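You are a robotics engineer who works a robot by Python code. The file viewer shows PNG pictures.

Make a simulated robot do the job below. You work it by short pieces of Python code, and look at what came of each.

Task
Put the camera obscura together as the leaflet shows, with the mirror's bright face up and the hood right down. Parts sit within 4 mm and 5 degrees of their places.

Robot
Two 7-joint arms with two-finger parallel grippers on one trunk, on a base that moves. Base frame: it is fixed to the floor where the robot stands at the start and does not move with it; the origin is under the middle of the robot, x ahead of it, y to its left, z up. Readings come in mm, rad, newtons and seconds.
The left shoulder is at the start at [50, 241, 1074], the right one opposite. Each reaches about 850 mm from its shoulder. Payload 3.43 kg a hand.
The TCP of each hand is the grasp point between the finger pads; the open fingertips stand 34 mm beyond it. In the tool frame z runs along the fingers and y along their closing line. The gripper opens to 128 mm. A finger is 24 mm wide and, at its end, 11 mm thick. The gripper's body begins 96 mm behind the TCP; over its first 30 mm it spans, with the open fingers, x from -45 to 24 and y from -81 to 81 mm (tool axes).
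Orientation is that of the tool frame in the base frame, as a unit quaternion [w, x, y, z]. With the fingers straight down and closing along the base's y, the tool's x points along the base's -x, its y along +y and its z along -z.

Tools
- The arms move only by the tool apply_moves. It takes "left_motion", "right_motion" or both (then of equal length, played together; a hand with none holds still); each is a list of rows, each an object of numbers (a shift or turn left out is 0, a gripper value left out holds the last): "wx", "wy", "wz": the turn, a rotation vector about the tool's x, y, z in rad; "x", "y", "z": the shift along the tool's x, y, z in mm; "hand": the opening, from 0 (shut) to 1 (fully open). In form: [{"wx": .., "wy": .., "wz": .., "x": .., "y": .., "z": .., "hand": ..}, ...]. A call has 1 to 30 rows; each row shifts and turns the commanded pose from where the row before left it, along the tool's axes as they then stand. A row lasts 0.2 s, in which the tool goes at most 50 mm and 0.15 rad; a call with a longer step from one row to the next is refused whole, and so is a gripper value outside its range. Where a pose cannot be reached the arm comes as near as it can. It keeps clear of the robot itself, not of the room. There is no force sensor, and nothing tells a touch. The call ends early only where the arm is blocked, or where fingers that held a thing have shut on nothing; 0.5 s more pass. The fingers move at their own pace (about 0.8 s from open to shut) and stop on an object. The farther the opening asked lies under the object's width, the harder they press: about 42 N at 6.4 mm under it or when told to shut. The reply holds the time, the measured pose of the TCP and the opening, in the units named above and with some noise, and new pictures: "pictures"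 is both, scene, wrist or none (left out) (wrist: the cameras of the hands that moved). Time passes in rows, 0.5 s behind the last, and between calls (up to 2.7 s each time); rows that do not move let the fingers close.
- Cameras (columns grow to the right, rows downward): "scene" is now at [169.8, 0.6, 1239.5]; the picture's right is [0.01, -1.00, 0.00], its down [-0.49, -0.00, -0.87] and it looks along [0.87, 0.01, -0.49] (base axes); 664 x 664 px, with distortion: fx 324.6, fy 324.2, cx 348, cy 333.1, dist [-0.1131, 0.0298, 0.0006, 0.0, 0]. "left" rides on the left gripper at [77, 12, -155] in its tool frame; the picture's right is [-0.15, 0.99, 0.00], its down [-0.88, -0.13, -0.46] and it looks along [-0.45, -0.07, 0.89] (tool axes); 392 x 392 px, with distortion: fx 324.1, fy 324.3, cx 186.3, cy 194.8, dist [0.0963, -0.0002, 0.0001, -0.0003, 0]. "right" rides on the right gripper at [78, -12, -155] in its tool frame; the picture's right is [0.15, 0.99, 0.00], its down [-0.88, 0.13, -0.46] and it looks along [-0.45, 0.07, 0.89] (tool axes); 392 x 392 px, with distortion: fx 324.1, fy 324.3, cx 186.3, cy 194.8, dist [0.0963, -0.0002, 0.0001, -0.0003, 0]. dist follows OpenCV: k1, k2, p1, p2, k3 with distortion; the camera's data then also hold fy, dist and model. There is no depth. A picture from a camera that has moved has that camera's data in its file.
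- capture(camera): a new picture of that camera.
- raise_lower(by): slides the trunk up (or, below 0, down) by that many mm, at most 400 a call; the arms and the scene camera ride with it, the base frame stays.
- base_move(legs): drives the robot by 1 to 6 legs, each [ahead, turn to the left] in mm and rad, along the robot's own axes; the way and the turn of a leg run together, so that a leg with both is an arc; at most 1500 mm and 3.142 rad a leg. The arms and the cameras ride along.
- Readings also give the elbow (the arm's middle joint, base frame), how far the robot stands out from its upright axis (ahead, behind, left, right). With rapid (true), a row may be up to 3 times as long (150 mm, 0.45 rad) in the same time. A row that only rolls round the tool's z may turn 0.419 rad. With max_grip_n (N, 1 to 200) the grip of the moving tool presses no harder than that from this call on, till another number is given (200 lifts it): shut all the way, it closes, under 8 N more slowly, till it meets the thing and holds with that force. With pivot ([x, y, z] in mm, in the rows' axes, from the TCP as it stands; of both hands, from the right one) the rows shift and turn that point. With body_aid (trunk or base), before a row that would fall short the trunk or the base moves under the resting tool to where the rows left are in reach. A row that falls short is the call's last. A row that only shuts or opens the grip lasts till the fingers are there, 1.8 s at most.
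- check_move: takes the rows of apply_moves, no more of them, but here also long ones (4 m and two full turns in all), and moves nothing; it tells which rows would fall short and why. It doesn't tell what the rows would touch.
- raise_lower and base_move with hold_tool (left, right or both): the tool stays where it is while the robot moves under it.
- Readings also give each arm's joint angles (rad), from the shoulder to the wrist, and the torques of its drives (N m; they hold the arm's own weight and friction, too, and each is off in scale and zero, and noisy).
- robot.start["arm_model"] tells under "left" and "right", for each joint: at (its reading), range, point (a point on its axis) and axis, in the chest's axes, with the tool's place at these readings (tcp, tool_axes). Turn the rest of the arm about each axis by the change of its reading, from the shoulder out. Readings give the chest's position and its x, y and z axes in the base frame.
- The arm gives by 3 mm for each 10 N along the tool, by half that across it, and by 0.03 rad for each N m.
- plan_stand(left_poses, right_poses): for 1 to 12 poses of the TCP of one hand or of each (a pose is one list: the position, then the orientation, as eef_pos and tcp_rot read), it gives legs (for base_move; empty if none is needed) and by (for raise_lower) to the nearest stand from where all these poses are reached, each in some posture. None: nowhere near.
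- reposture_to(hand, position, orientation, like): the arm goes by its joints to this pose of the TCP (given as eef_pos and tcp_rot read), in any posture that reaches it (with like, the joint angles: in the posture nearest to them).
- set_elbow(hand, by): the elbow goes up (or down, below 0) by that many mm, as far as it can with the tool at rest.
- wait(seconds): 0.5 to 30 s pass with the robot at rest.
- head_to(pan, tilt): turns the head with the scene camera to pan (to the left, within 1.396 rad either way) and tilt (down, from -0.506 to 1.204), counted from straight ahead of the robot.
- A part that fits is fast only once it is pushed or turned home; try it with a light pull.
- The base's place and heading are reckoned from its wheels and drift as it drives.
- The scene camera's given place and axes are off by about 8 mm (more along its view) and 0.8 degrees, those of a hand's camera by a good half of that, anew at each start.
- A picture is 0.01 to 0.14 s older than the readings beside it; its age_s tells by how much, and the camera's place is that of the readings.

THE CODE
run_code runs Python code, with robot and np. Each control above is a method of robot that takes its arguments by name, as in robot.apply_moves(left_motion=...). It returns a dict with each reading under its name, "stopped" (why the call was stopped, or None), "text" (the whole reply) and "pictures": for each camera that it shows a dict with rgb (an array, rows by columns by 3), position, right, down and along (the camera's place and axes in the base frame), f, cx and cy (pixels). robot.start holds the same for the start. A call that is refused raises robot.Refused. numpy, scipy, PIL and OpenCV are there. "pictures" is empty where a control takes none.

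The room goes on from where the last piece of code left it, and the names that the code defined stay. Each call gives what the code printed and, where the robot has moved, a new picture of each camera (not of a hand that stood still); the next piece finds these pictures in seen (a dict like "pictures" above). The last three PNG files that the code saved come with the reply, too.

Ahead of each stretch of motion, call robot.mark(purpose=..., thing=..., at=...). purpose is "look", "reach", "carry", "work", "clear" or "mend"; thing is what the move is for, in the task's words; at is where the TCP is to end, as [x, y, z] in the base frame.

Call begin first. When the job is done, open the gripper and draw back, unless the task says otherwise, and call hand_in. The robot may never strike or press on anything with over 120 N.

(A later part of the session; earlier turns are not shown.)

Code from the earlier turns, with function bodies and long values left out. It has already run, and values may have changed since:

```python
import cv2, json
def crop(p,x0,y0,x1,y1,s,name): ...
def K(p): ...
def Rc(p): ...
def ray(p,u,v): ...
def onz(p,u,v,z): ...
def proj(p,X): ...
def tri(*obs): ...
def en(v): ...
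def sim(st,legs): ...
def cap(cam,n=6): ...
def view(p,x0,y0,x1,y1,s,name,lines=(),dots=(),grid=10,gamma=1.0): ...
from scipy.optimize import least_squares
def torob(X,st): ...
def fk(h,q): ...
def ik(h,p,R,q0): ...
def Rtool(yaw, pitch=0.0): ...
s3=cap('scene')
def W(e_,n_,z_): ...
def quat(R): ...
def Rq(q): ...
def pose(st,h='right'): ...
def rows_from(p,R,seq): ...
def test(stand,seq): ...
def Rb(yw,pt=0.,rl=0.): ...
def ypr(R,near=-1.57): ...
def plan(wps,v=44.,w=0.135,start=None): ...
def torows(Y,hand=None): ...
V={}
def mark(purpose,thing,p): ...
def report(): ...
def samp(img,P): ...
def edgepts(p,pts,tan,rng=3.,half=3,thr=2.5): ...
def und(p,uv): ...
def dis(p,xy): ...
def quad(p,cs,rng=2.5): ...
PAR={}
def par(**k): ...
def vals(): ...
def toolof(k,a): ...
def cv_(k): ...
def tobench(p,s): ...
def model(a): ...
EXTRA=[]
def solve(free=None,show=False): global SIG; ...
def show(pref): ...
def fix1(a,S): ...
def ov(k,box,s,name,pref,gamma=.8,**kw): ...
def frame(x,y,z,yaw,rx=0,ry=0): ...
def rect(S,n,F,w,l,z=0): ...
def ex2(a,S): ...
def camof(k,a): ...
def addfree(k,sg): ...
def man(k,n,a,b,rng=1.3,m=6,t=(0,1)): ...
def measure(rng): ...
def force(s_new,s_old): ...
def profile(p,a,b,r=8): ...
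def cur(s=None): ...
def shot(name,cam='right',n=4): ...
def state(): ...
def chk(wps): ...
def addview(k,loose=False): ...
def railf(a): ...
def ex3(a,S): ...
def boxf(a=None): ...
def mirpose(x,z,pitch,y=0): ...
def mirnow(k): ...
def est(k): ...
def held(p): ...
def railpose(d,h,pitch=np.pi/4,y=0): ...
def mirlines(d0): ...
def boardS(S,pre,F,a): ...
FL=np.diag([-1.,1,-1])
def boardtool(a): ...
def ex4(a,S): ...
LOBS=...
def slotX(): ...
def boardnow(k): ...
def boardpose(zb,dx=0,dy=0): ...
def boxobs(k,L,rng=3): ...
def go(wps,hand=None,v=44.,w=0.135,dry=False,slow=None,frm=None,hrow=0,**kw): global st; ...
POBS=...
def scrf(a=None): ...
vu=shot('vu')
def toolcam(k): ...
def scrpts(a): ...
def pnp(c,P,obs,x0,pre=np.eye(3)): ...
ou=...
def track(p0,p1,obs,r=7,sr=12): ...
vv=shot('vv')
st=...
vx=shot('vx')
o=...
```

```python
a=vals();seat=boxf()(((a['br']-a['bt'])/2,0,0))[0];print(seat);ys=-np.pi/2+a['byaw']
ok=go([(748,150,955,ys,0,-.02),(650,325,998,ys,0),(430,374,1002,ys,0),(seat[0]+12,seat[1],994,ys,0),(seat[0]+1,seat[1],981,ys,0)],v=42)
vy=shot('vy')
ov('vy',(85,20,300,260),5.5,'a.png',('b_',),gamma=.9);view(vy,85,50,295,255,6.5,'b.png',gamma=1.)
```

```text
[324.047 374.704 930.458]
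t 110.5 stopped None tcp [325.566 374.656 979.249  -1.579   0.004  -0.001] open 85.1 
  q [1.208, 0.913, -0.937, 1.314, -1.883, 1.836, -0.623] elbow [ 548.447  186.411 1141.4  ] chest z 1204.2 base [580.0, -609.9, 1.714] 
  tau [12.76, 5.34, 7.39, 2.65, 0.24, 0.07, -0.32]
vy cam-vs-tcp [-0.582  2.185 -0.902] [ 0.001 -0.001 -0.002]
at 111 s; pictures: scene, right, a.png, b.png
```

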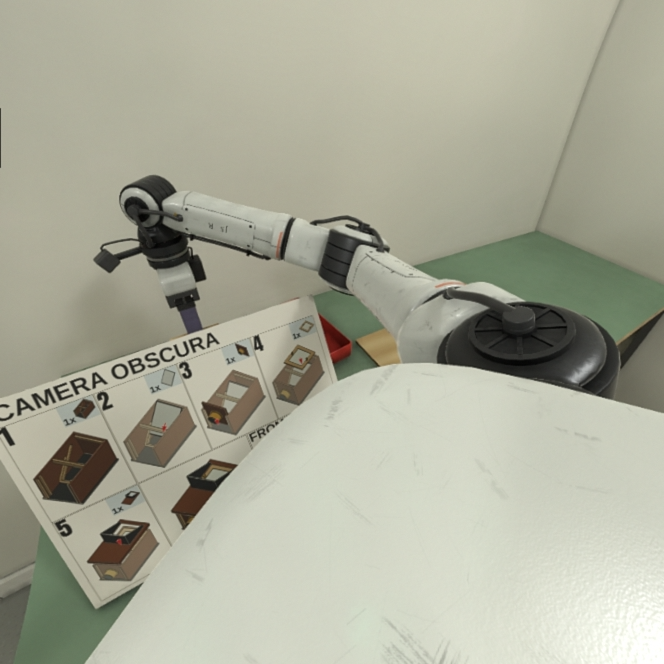

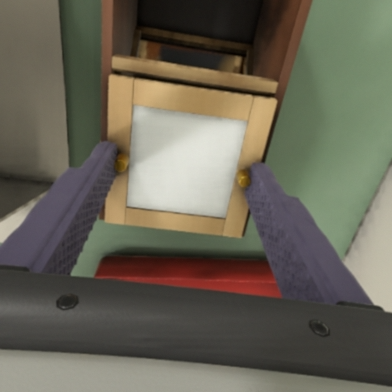

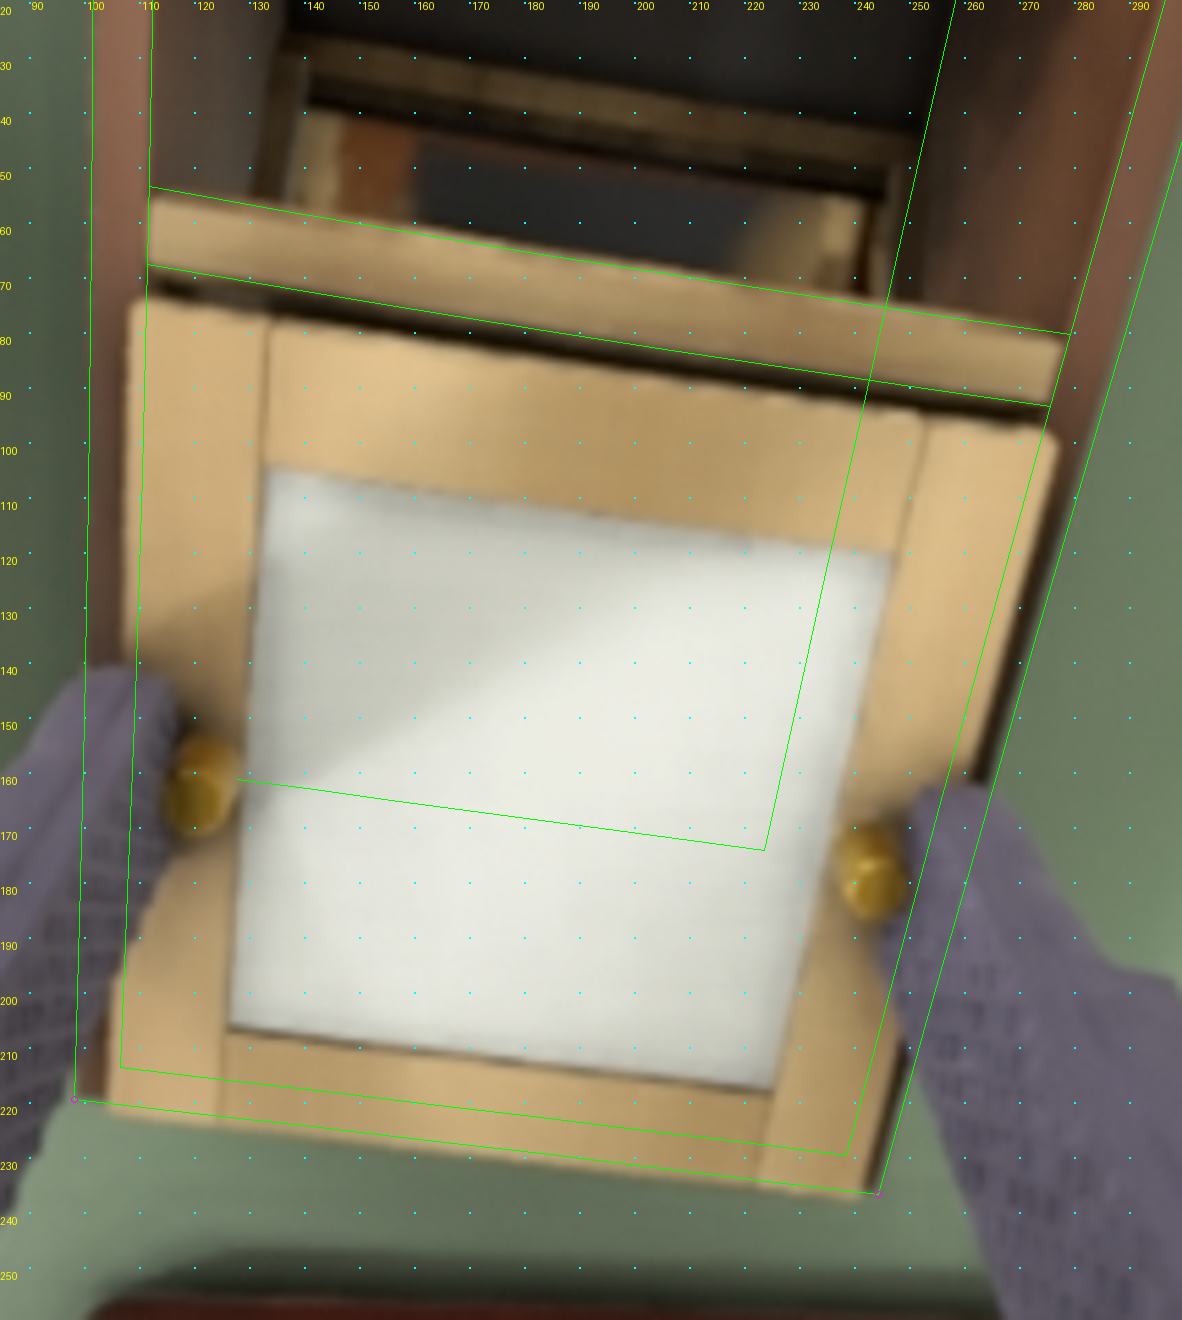

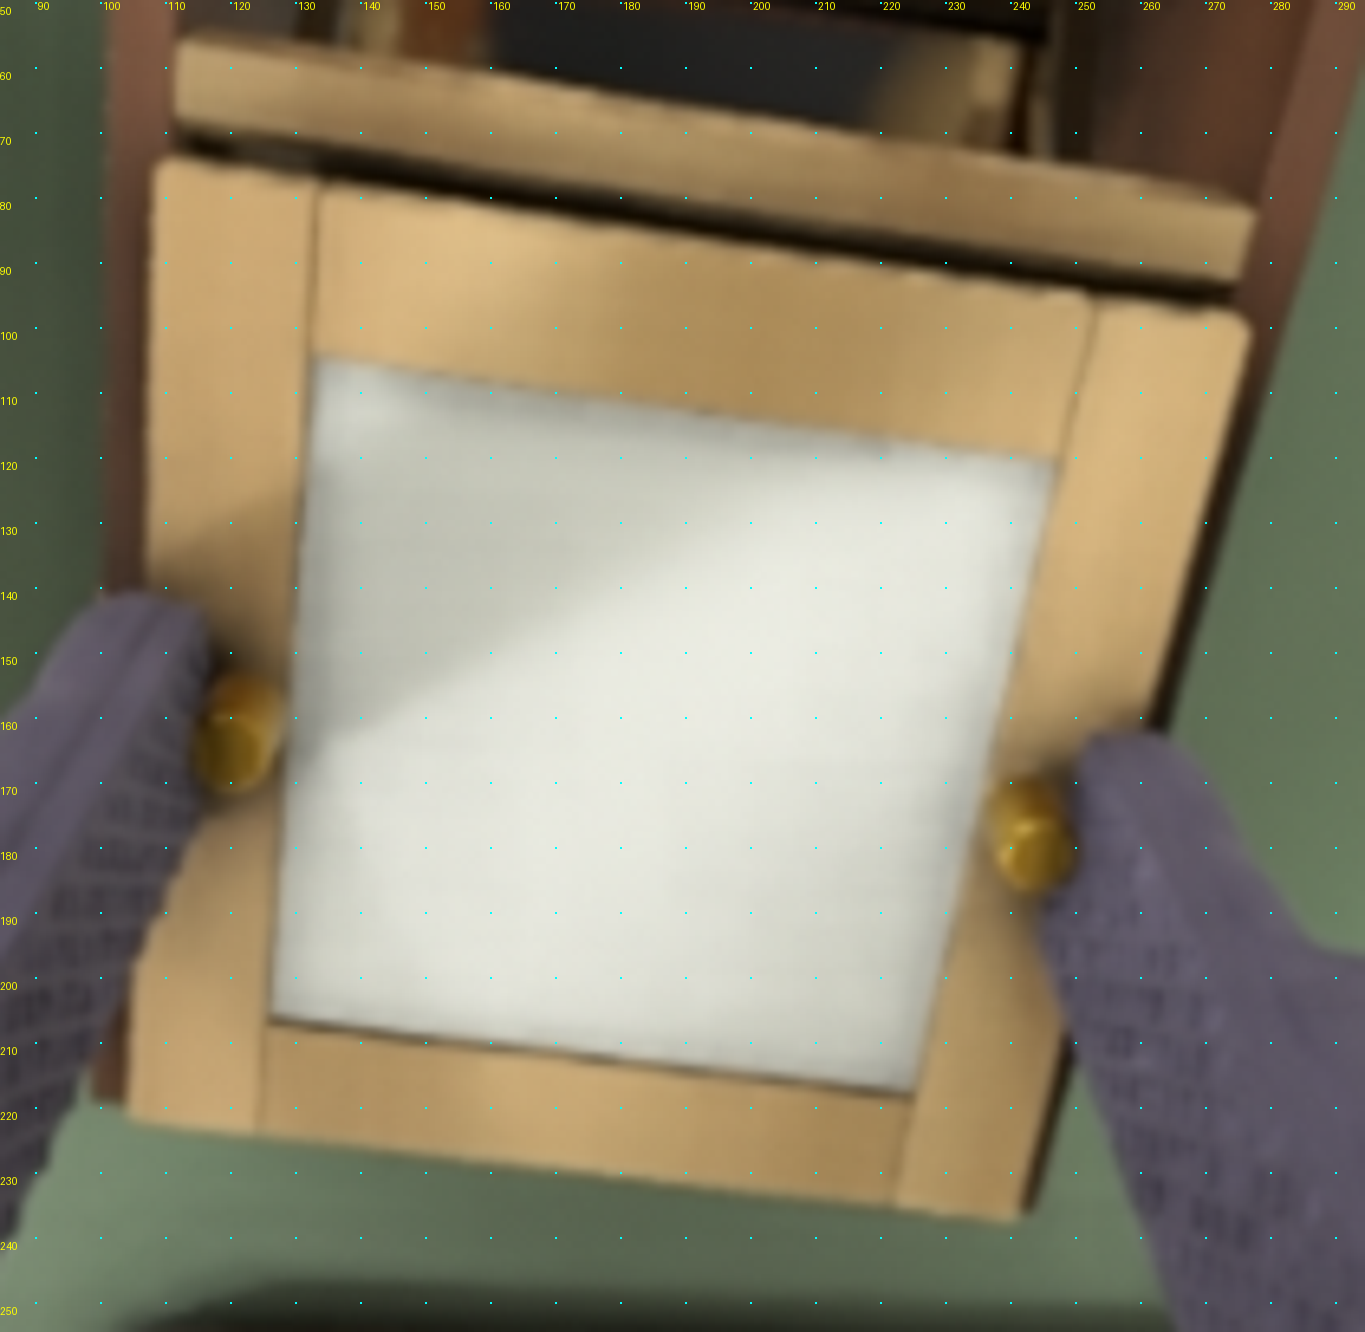

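```python
par(wx=(1,3),wy=(0,.5),wz=(38,2),wyaw=(0,.02),wrx=(0,.01),wry=(0,.015))
HS=['vy']
def scrtool(a): return np.array([a['wx'],a['wy'],a['wz']]),FL@frame(0,0,0,a['wyaw'],a['wrx'],a['wry']).R
def ex5(a,S):
    tb,Rb_=scrtool(a)
    for k in HS:
        t,R=toolof(k,a);F=lambda *P:(np.array(P,float)@Rb_.T+tb)@R.T+t
        rect(S,'w'+k+'so',F,a['sW'],a['sL']);rect(S,'w'+k+'si',F,a['sw'],a['sl']);S['w'+k+'kN']=F((0,a['ky'],a['kz']));S['w'+k+'kS']=F((0,-a['ky'],a['kz']))
EXTRA.append(ex5)
POBS+=[('vy','wvy'+n,*q) for n,q in dict(si3=(132.3,103.6),si0=(247.8,120.3),si2=(125.3,206.7),si1=(225.3,218.8),kS=(119.7,165.8),kN=(243.8,181.3)).items()]+[('vy','b_no_end',98.5,218.5)]
man('vy','wvysoS',(108,82),(106.8,132));man('vy','wvysoS',(104.7,202),(104.2,217),m=3);man('vy','wvysoN',(275.5,105),(261.7,156));man('vy','wvysoN',(247,214),(242,232),m=3);man('vy','wvysoE',(110,222.3),(235,237.3),m=8)
LOBS+=[('vy','b_cf',.1,.9),('vy','b_cr',.1,.9),('vy','b_fo',.3,.65),('vy','b_no',.3,.62),('vy','b_ni',.3,.42),('vy','b_fi',.3,.38),('vy','b_fo',.91,.97)]
measure(2);solve(show=True);show(('wx','wy','wz','wr','sW','sL','vy','b'))
def scrnow(k):
    a=vals();t,R=toolof(k,a);tb,Rb_=scrtool(a);B=boxf()
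    P=np.array([(x*a['sW']/2,y*a['sL']/2,0) for x in (-1,1) for y in (-1,1)]);P=(((P@Rb_.T+tb)@R.T+t)-B.t)@B.R-[(a['br']-a['bt'])/2,0,0];print('half seat',(-a['br']-a['bt'])/2,a['bW']/2-a['bt'],'\n',P)
def scrpose(z,dx=0,dy=0):
    a=vals();tb,Rb_=scrtool(a);B=boxf();R=B.R@Rb_.T
    return np.r_[B(((a['br']-a['bt'])/2+dx,dy,z))[0]-R@tb,ypr(R,-1.57)]
scrnow('vy');print(est('vy'),scrpose(8))
```

```text
rms 0.2459220644989097 [('vo', 'b_fi', [-0.0, 0.9, 0.7]), ('vp', 'b_fi', [-0.4, -0.3, 1.2]), ('v5', 'miE', [0.0, -0.1, -0.1, -0.0, -0.0, 2.6]), ('v1', 'r_up', [0.9, 0.8]), ('v1', 'r_up', [0.8, 0.9]), ('v1', 'r_top', [-0.9, 0.3]), ('vt', 'so3', [-0.4, -0.7])]
{'bx': (380.253, 0.404), 'by': (374.116, 0.235), 'bz': (930.326, 0.877), 'byaw': (-0.01, 0.002), 'bL': (189.48, 0.694), 'bW': (111.098, 0.329), 'bt': (5.842, 0.051), 'bf': (-114.123, 0.324), 'br': (-106.52, 0.308), 'bH': (103.446, 0.768), 'sW': (98.171, 0.297), 'sL': (98.23, 0.35), 'vy_0': (0.161, 0.343), 'vy_1': (0.222, 0.288), 'vy_2': (0.652, 0.353), 'vy_3': (0.0, 0.001), 'vy_4': (-0.0, 0.001), 'vy_5': (0.0, 0.001), 'wx': (0.822, 0.372), 'wy': (-0.085, 0.148), 'wz': (37.766, 0.843), 'wyaw': (0.005, 0.003), 'wrx': (0.0, 0.006), 'wry': (-0.007, 0.006)}
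half seat 50.33882012182536 49.70634332220266 
 [[-47.785 -49.201  11.172]
 [-48.382  49.027  11.353]
 [ 50.378 -48.607  12.26 ]
 [ 49.781  49.621  12.441]]
[325.727 374.878 979.901  -1.579   0.005  -0.002] [325.146 374.739 976.085  -1.585  -0.007   0.   ]
at 111 s; pictures: none, as the robot has not moved
```

```python
sa=st
ok=go([scrpose(9),scrpose(1.0)],v=4,frm=est('vy'));print(force(st,sa))
LS=[('b_cf',.1,.9),('b_fo',.3,.62),('b_no',.3,.6),('b_ni',.3,.42),('b_fi',.3,.38)]
vz=shot('vz');boxobs('vz',LS);scrnow('vz')
oy=dict(si3=(132.3,103.6),si0=(247.8,120.3),si2=(125.3,206.7),si1=(225.3,218.8));print(track(vy,vz,oy,r=6))
view(vz,85,50,295,255,6,'b.png',gamma=.8)
```

```text
t 111.8 stopped None tcp [324.493 374.264 966.524  -1.581  -0.008   0.003] open 85.1 
  q [1.178, 0.922, -0.935, 1.318, -1.876, 1.803, -0.627] elbow [ 553.95   184.562 1139.5  ] chest z 1204.1 base [580.0, -609.9, 1.714] 
  tau [13.74, 3.99, 6.91, 2.28, 0.22, 0.12, -0.31]
[0.146 0.091 0.047]
vz cam-vs-tcp [-0.258  0.262  0.648] [0.001 0.002 0.   ]
rms 0.244565311129084 [('vo', 'b_fi', [-0.1, 1.0, 0.8]), ('vp', 'b_fi', [-0.4, -0.4, 1.2]), ('v5', 'miE', [0.0, -0.1, -0.1, -0.0, -0.0, 2.6]), ('v1', 'r_up', [0.9, 0.8]), ('v1', 'r_up', [0.8, 0.9]), ('v1', 'r_top', [-0.9, 0.3]), ('vt', 'so3', [-0.4, -0.7])]
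{'vz_0': (1.403, 0.107), 'vz_1': (0.149, 0.109), 'vz_2': (0.558, 0.221), 'vz_3': (0.0, 0.001), 'vz_4': (-0.0, 0.001), 'vz_5': (0.0, 0.001)}
half seat 50.33882012182536 49.70634332220266 
 [[-48.161 -49.78   -0.777]
 [-48.629  48.448  -1.058]
 [ 50.008 -49.313  -0.945]
 [ 49.541  48.915  -1.225]]
{'si3': (132.05, 103.35), 'si0': (247.8, 120.30000000000001), 'si2': (125.30000000000001, 206.45), 'si1': (225.55, 218.55)}
at 112 s; pictures: scene, right, b.png
```

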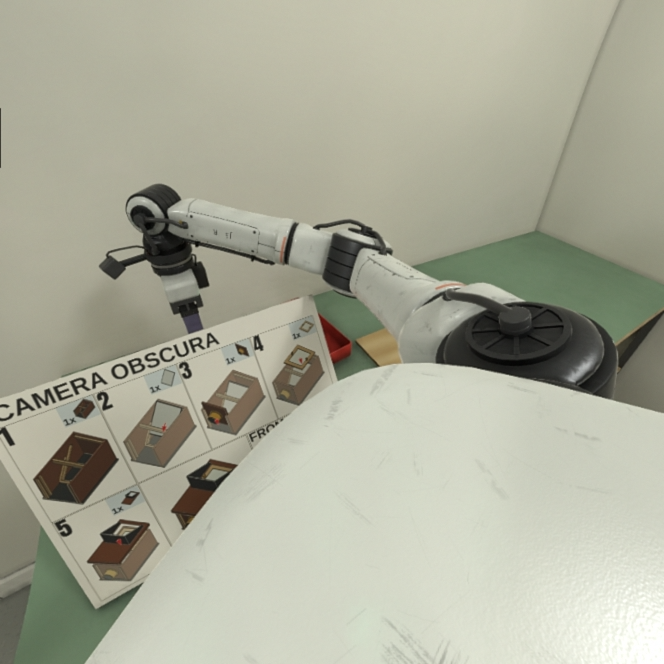

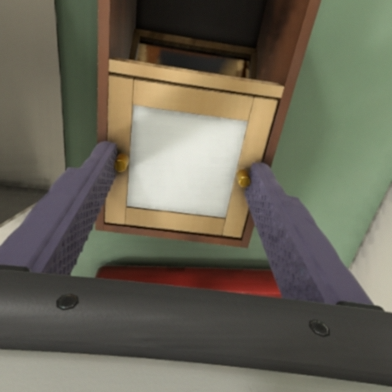

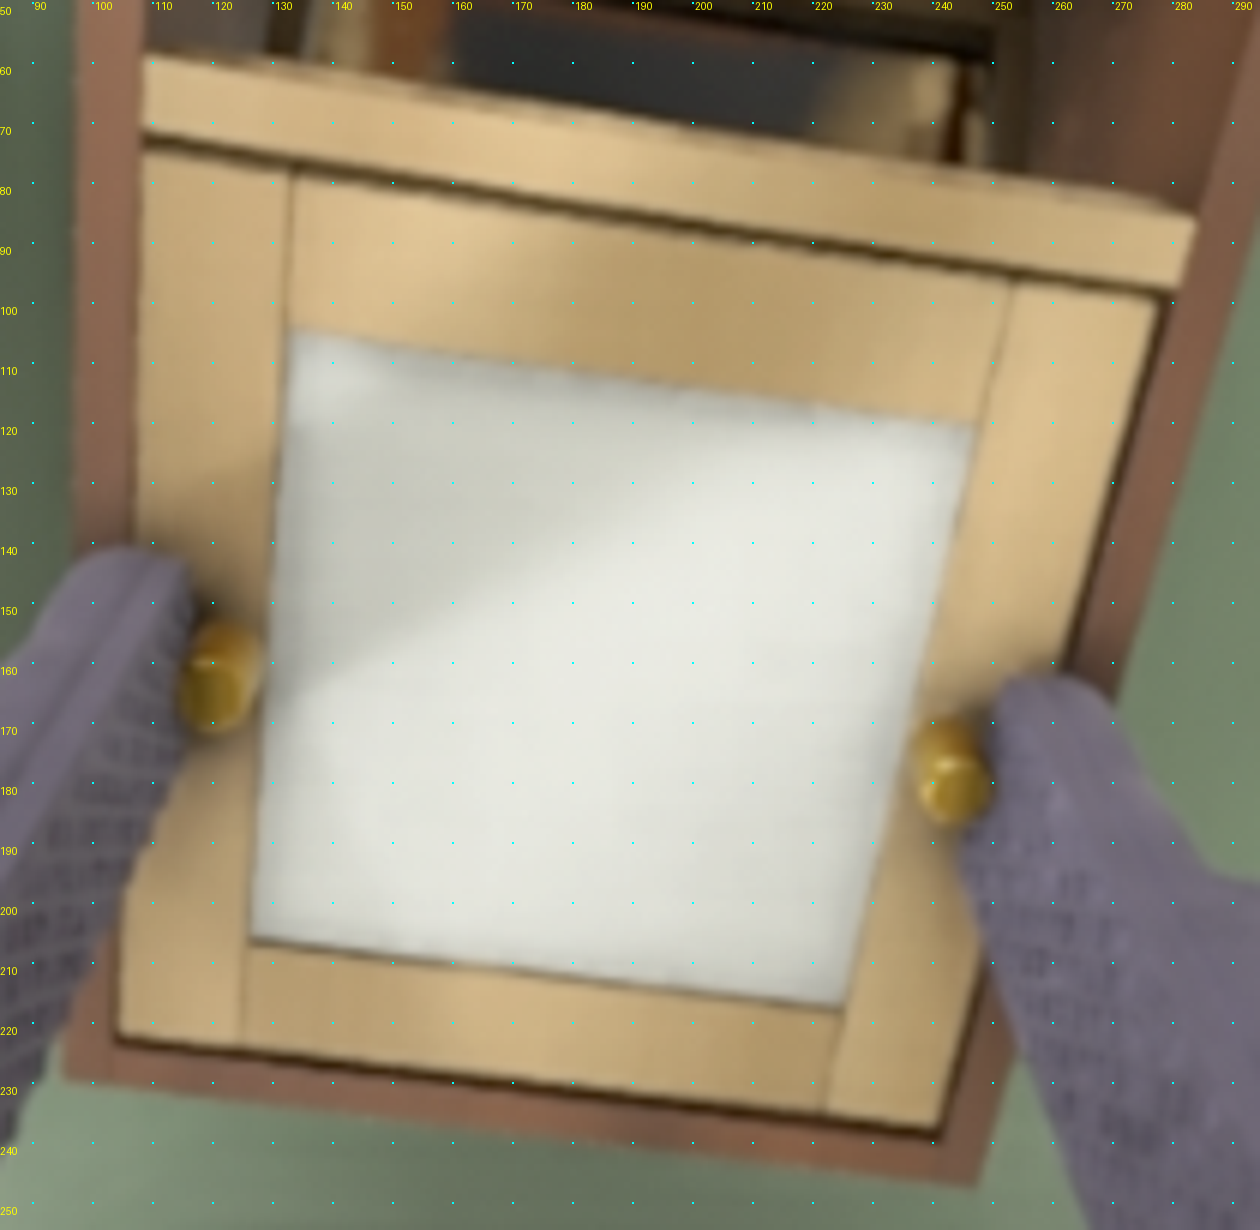

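```python
mark("clear","screen",(330,375,1005))
st=robot.apply_moves(right_motion=[dict(hand=0.76)]);report()
w0=shot('w0');o=track(vy,w0,oy,r=6);print(o)
par(hx=(885,30),hy=(225,30),hz=(843,20),hyaw=(.2,.3),hrx=(0,.1),hry=(0,.1),hW=(122,10),hL=(200,15),hS=(12,5),hw=(100,10),hf=(0,20),hr=(85,15),hh=(50,15),ht=(3.5,1))
def hoodS(S,pre,F,a):
    w,l,s=a['hW']/2,a['hL']/2,a['hw']/2
    for sx,X in ((-1,'W'),(1,'E')):
        for sy,Y in ((-1,'S'),(1,'N')):
            S[pre+'t'+Y+X]=F((sx*w,sy*l,0));S[pre+'b'+Y+X]=F((sx*w,sy*l,-a['hS']))
            S[pre+'T'+Y]=F((-w,sy*l,0),(w,sy*l,0));S[pre+'B'+Y]=F((-w,sy*l,-a['hS']),(w,sy*l,-a['hS']))
        S[pre+'T'+X]=F((sx*w,-l,0),(sx*w,l,0));S[pre+'B'+X]=F((sx*w,-l,-a['hS']),(sx*w,l,-a['hS']))
        S[pre+'sb'+X]=F((sx*s,a['hf'],0));S[pre+'st'+X]=F((sx*s,a['hf'],a['hh']));S[pre+'sr'+X]=F((sx*s,a['hr'],0));S[pre+'si'+X]=F((sx*(s-a['ht']),a['hf']+a['ht'],a['hh']))
        S[pre+'V'+X]=np.r_[S[pre+'sb'+X],S[pre+'st'+X]];S[pre+'L'+X]=np.r_[S[pre+'sb'+X],S[pre+'sr'+X]]
    S[pre+'F0']=np.r_[S[pre+'sbW'],S[pre+'sbE']];S[pre+'F1']=np.r_[S[pre+'stW'],S[pre+'stE']];S[pre+'F2']=np.r_[S[pre+'siW'],S[pre+'siE']];S[pre+'R']=np.r_[S[pre+'srW'],S[pre+'srE']]
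def hoodf(a=None):
    a=a or vals();return frame(a['hx'],a['hy'],a['hz'],a['hyaw'],a['hrx'],a['hry'])
EXTRA.append(lambda a,S:hoodS(S,'H_',hoodf(a),a))
for k,d in dict(vm=dict(tSW=(218,48),tSE=(222,178),sbW=(325.3,53),stW=(359,59.5),sbE=(311.5,161),stE=(337,187),siW=(363.7,64.3)),
  v8=dict(tNW=(355,21.5),bNW=(348,22),tSW=(287,236.3),bSW=(284,229),sbW=(323.7,160.5),stW=(353.5,192),srW=(363,46.7),siW=(359.3,188.7)),
  v3=dict(tNW=(260.5,160),bNW=(258.7,157.3),tSW=(157.3,274),sbW=(206.7,234),stW=(210.3,265.5),srW=(259.5,177.3),siW=(215,264.7)),
  s2=dict(tNW=(472,285.3),bNW=(471,288.7),tSW=(515,339),bSW=(513,342.5),sbW=(499.3,311.5),stW=(508,291.7),stE=(542,286.7),sbE=(532,305.7),tNE=(511,279.7)),
  s5=dict(tNW=(416.3,319.7),bNW=(415,323.3),tNE=(442.3,302.3),stE=(480.3,302.7),stW=(459.3,318.3),sbW=(454.5,338),sbE=(474,322))).items():
    POBS+=[(k,'H_'+n,*q) for n,q in d.items()]
HP=[n for n in PAR if n[0]=='h']
solve(free=HP);solve(show=True);show(('h','tz'))
ov('vn',(200,10,392,250),5.5,'a.png',('H_',),gamma=.6);ov('v9',(280,100,392,310),5.5,'b.png',('H_',),gamma=.6)
crop(s3,400,412,495,492,14,'c.png')
```

```text
t 112.5 stopped None tcp [324.328 374.138 966.741  -1.581  -0.008   0.003] open 96.7 
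  q [1.178, 0.92, -0.935, 1.318, -1.878, 1.803, -0.627] elbow [ 553.594  186.425 1138.8  ] chest z 1204.2 base [580.0, -609.9, 1.714] 
  tau [12.82, 5.56, 7.14, 2.34, 0.15, 0.17, -0.34]
w0 cam-vs-tcp [-0.239  0.206  0.681] [0.002 0.002 0.   ]
{'si3': (133.05, 103.6), 'si0': (247.55, 119.80000000000001), 'si2': (125.80000000000001, 205.45), 'si1': (225.05, 217.8)}
rms 0.2526628944525527 [('vo', 'b_fi', [-0.1, 1.0, 0.8]), ('vp', 'b_fi', [-0.4, -0.4, 1.2]), ('v5', 'miE', [0.0, -0.1, -0.1, -0.0, -0.0, 2.6]), ('v1', 'r_up', [0.9, 0.8]), ('v1', 'r_up', [0.8, 0.9]), ('v1', 'r_top', [-0.9, 0.3]), ('vt', 'so3', [-0.5, -0.8]), ('vm', 'H_tSW', [1.2, 0.1]), ('v3', 'H_tNW', [0.5, 0.9])]
{'tz': (826.584, 0.874), 'hx': (908.797, 0.541), 'hy': (227.31, 0.439), 'hz': (840.634, 0.922), 'hyaw': (0.19, 0.003), 'hrx': (0.006, 0.004), 'hry': (-0.003, 0.004), 'hW': (121.775, 0.579), 'hL': (198.556, 0.57), 'hS': (12.224, 0.64), 'hw': (97.333, 0.507), 'hf': (-10.124, 0.328), 'hr': (83.886, 0.405), 'hh': (60.794, 0.467), 'ht': (3.4, 0.22)}
at 113 s; pictures: scene, right, a.png, b.png, c.png
```

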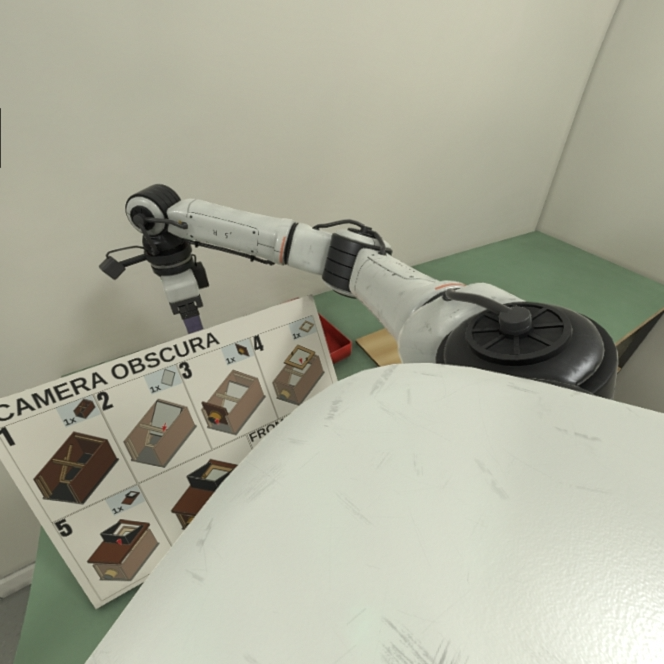

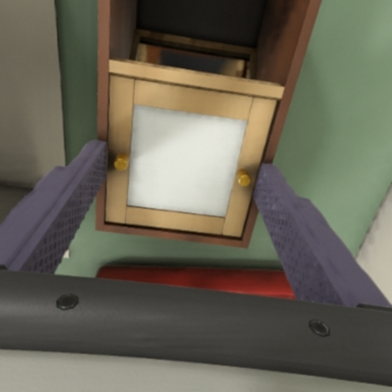

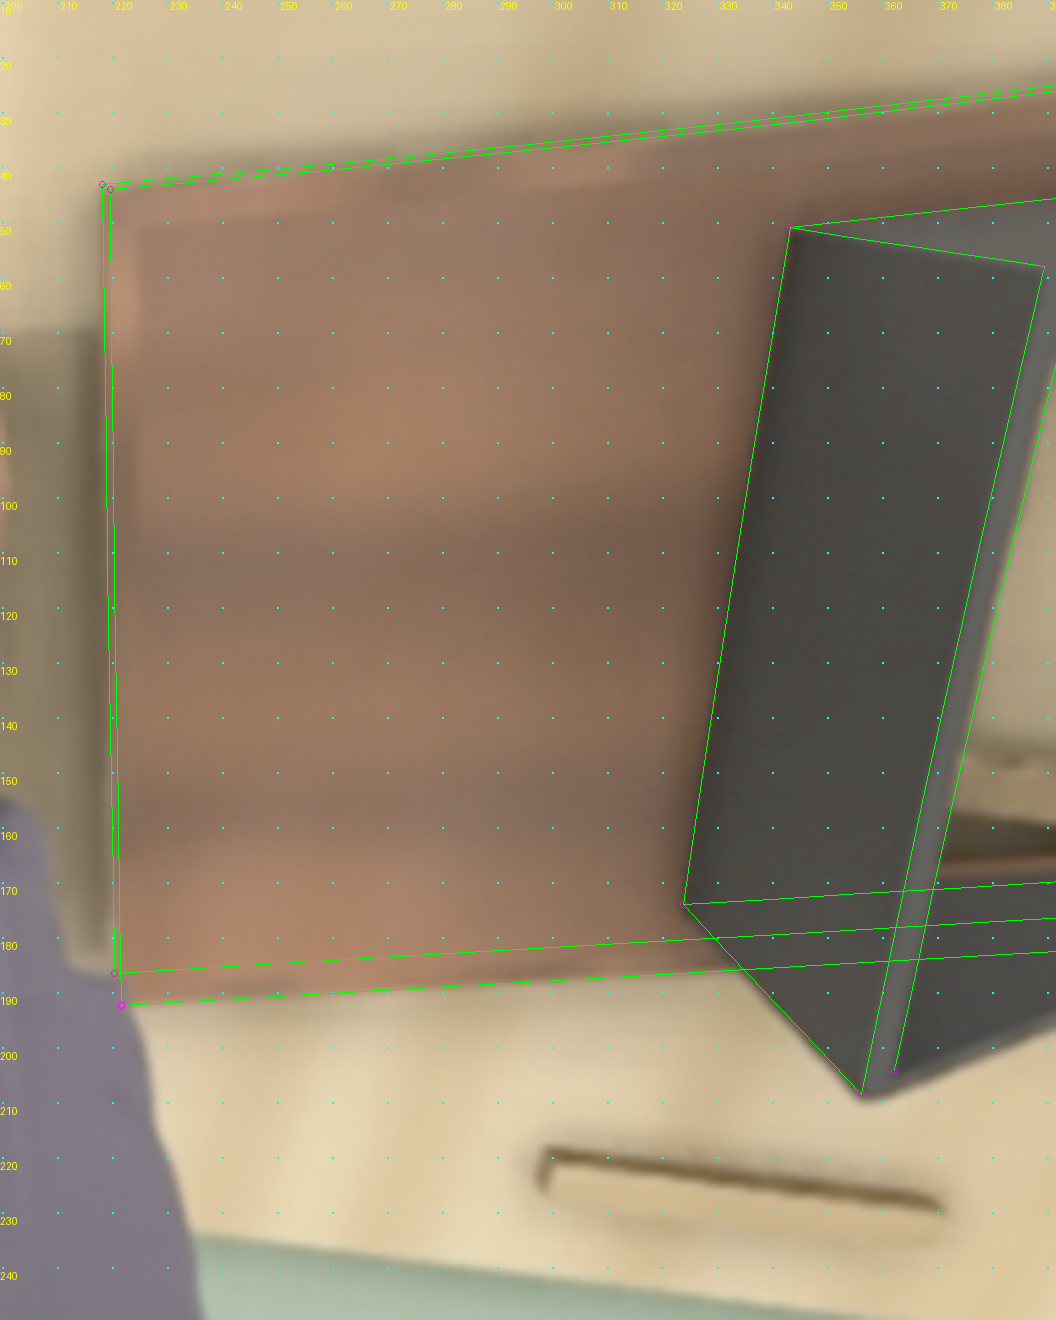

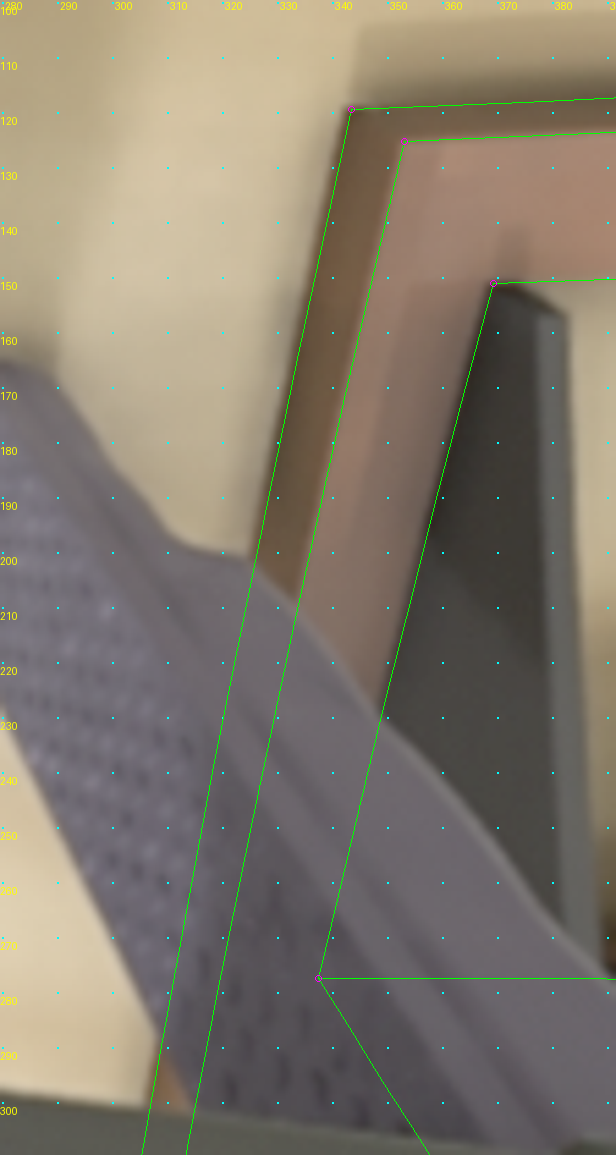

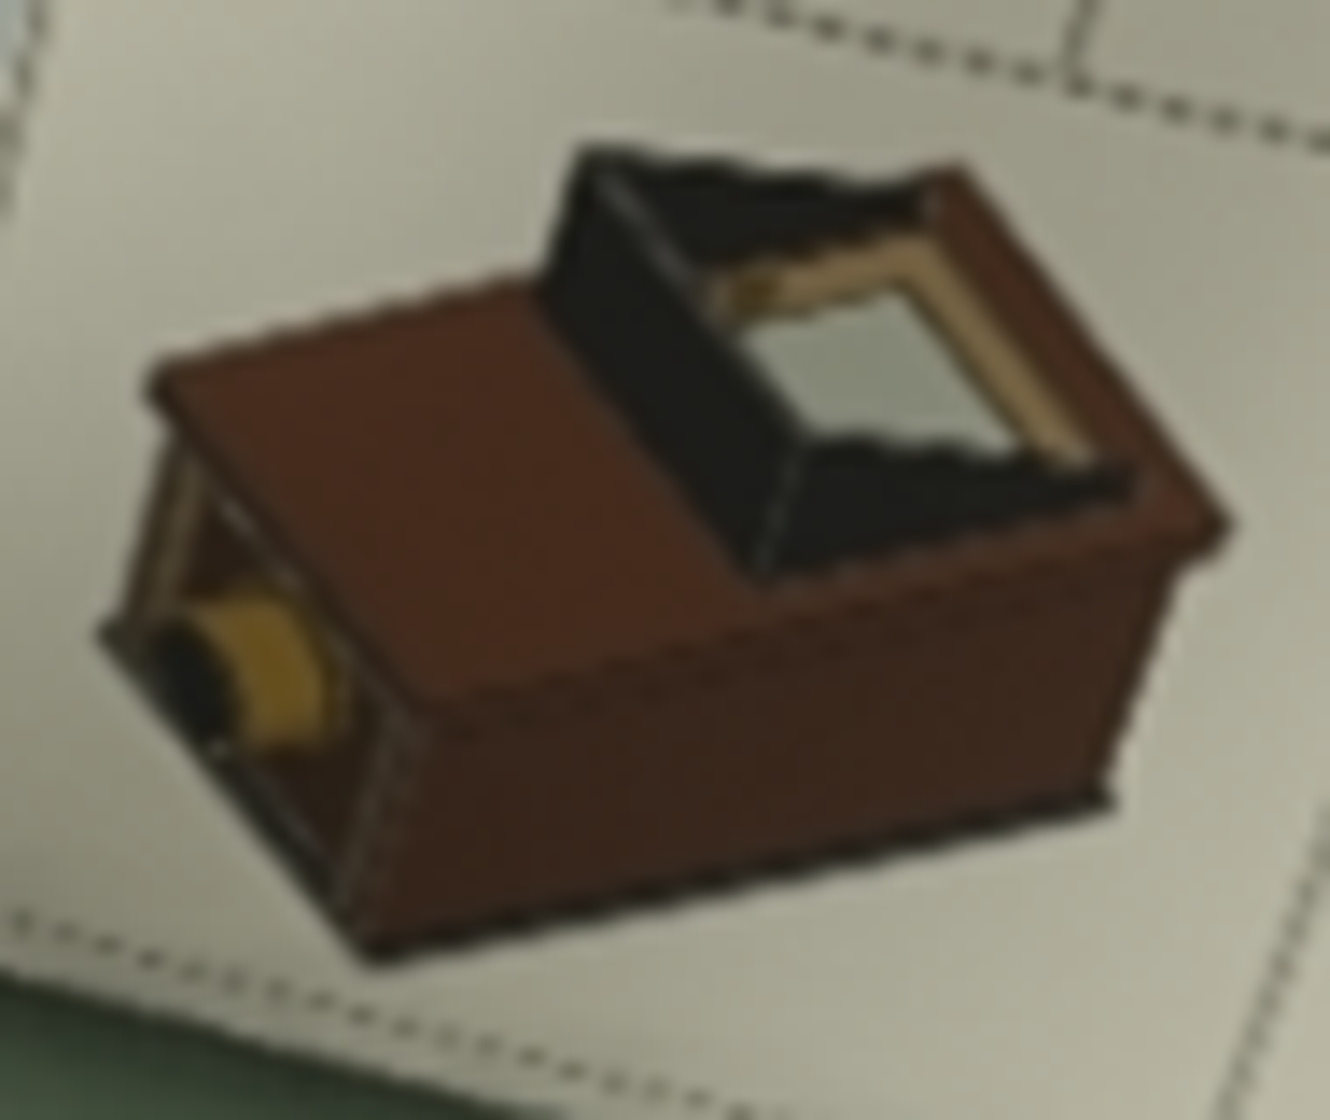

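```python
Hf=hoodf();a=vals();g=Hf((0,4,60))[0];yh=-np.pi+a['hyaw'];print(g)
mark("reach","hood",g)
x0=state()
ok=go([(x0[0]+5,x0[1],1005,x0[3],0),(620,345,1010,-2.2,0),(870,245,985,yh+.08,0),(g[0],g[1],945,yh,0),(g[0],g[1],g[2],yh,0)],frm=x0,hand=0.94,hrow=2)
w1=shot('w1');ov('w1',(50,0,330,300),4.5,'a.png',('H_',),gamma=.6)
```

```text
[907.933 230.855 900.656]
t 116.6 stopped None tcp [908.645 227.772 901.228  -2.96   -0.005  -0.001] open 120.8 
  q [1.234, 2.012, -1.801, 1.028, -1.145, 1.197, -0.614] elbow [ 774.711  -22.061 1238.3  ] chest z 1204.4 base [580.0, -609.9, 1.714] 
  tau [-2.61, 8.17, 5.56, -1.55, 0.07, 0.05, -0.29]
w1 cam-vs-tcp [ 1.187 -1.495  0.456] [ 0.    -0.001 -0.001]
at 117 s; pictures: scene, right, a.png
```

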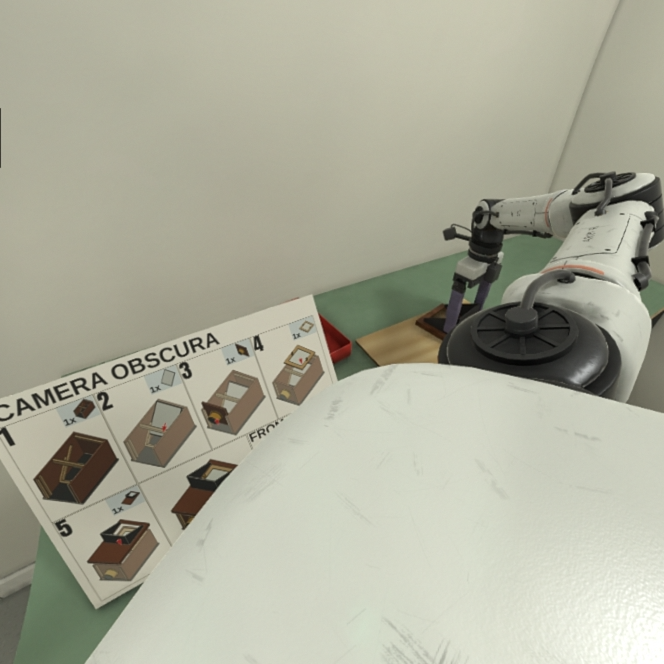

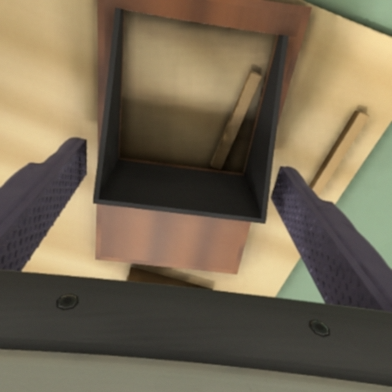

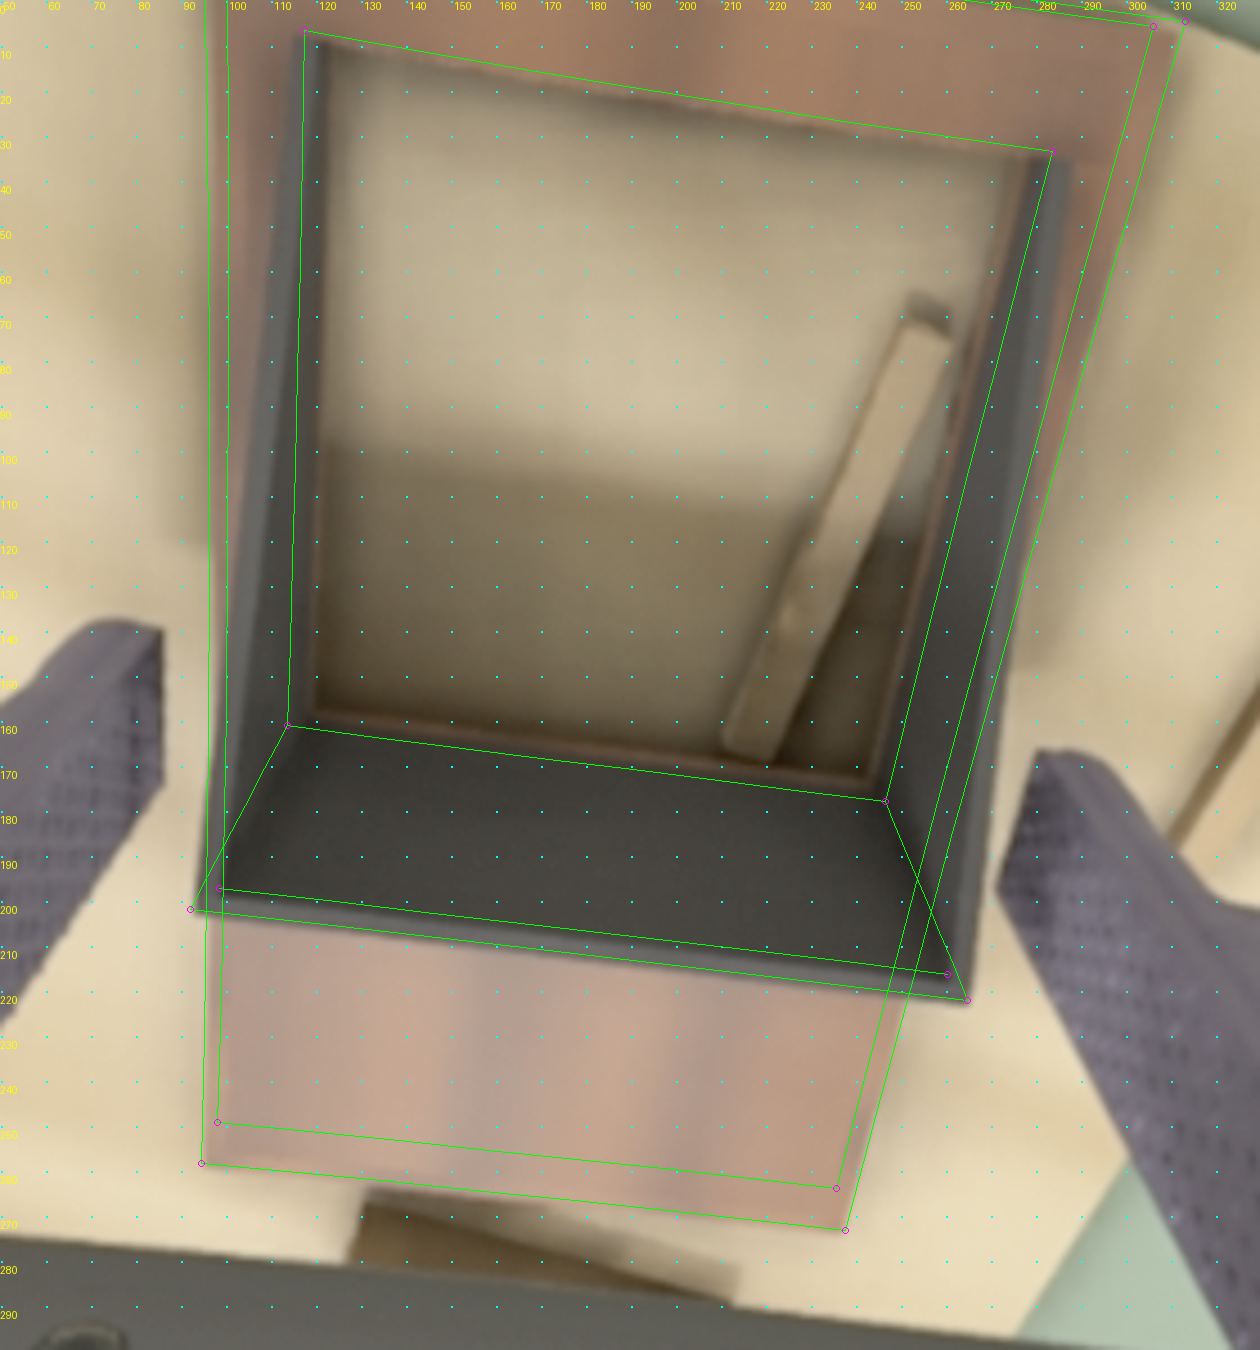

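```python
POBS+=[('w1','H_'+n,*q) for n,q in dict(tSW=(94.7,259),tSE=(237.3,274),stW=(92.5,202.7),stE=(265.3,223),tNE=(312.5,7)).items()]
man('w1','H_TS',(100,259.8),(125,262.3),m=3);man('w1','H_TS',(180,268),(232,273.3),m=4);man('w1','H_TW',(95,210),(94.7,254));man('w1','H_TE',(250,227),(238.3,270));man('w1','H_TE',(310,16),(277,128),1.5);man('w1','H_TW',(96,10),(96.3,150),1.5)
man('w1','H_F1',(100,203.5),(245,220.5),m=8);man('w1','H_R',(128,10.5),(272,34),1.5,m=8)
POBS+=[('v9','H_tNW',352.5,124.5),('v9','H_bNW',343,119.3),('v9','H_srW',369,151),('vn','H_tSW',217.7,44),('vn','H_sbW',343.5,51),('vn','H_sbE',323.7,174.7),('vn','H_stE',355.7,209.5)]
measure(2);solve(show=True);show(('h','w1'))
Hf=hoodf();R=Hf.R@Rb(-np.pi);t=np.r_[Hf((0,4,60))[0],ypr(R,-3)];print(t,est('w1'))
x0=est('w1');rows=rows_from(x0[:3],Rb(*x0[3:]),[(t[:3],Rb(*t[3:]))])+[dict(hand=0.0)]
st=robot.apply_moves(right_motion=rows);report()
w2=shot('w2');ov('w2',(50,0,330,300),4.5,'a.png',('H_T','H_F1','H_R'),gamma=.6)
```

```text
rms 0.25323204311349923 [('vo', 'b_fi', [-0.0, 0.9, 0.7]), ('vp', 'b_fi', [-0.4, -0.3, 1.2]), ('v5', 'miE', [0.0, -0.1, -0.1, -0.0, -0.0, 2.6]), ('v1', 'r_up', [0.9, 0.8]), ('v1', 'r_up', [0.8, 0.9]), ('v1', 'r_top', [-0.9, 0.3]), ('vt', 'so3', [-0.4, -0.8]), ('vm', 'H_tSW', [0.9, 0.4]), ('v3', 'H_tNW', [0.6, 0.9]), ('v3', 'H_sbW', [-0.1, -0.9])]
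{'hx': (908.9, 0.387), 'hy': (226.883, 0.35), 'hz': (840.456, 0.809), 'hyaw': (0.188, 0.002), 'hrx': (0.005, 0.002), 'hry': (-0.002, 0.002), 'hW': (121.283, 0.286), 'hL': (198.977, 0.436), 'hS': (12.476, 0.488), 'hw': (97.409, 0.304), 'hf': (-9.969, 0.237), 'hr': (84.123, 0.241), 'hh': (61.097, 0.327), 'ht': (3.357, 0.206), 'w1_0': (-0.405, 0.365), 'w1_1': (0.649, 0.385), 'w1_2': (0.216, 0.421), 'w1_3': (0.0, 0.001), 'w1_4': (-0.0, 0.001), 'w1_5': (0.0, 0.001)}
[908.109 230.51  900.474  -2.954  -0.005  -0.002] [908.24  228.421 901.445  -2.96   -0.005  -0.001]
t 117.8 stopped None tcp [907.685 230.702 900.467  -2.952  -0.     -0.006] open 96.9 
  q [1.229, 2.002, -1.798, 1.025, -1.15, 1.197, -0.614] elbow [ 773.287  -16.442 1238.8  ] chest z 1204.4 base [580.0, -609.9, 1.714] 
  tau [-2.16, 8.54, 5.66, -1.69, 0.21, 0.18, -0.34]
w2 cam-vs-tcp [ 0.08  -1.598  0.734] [-0.001 -0.001  0.001]
at 118 s; pictures: scene, right, a.png
```

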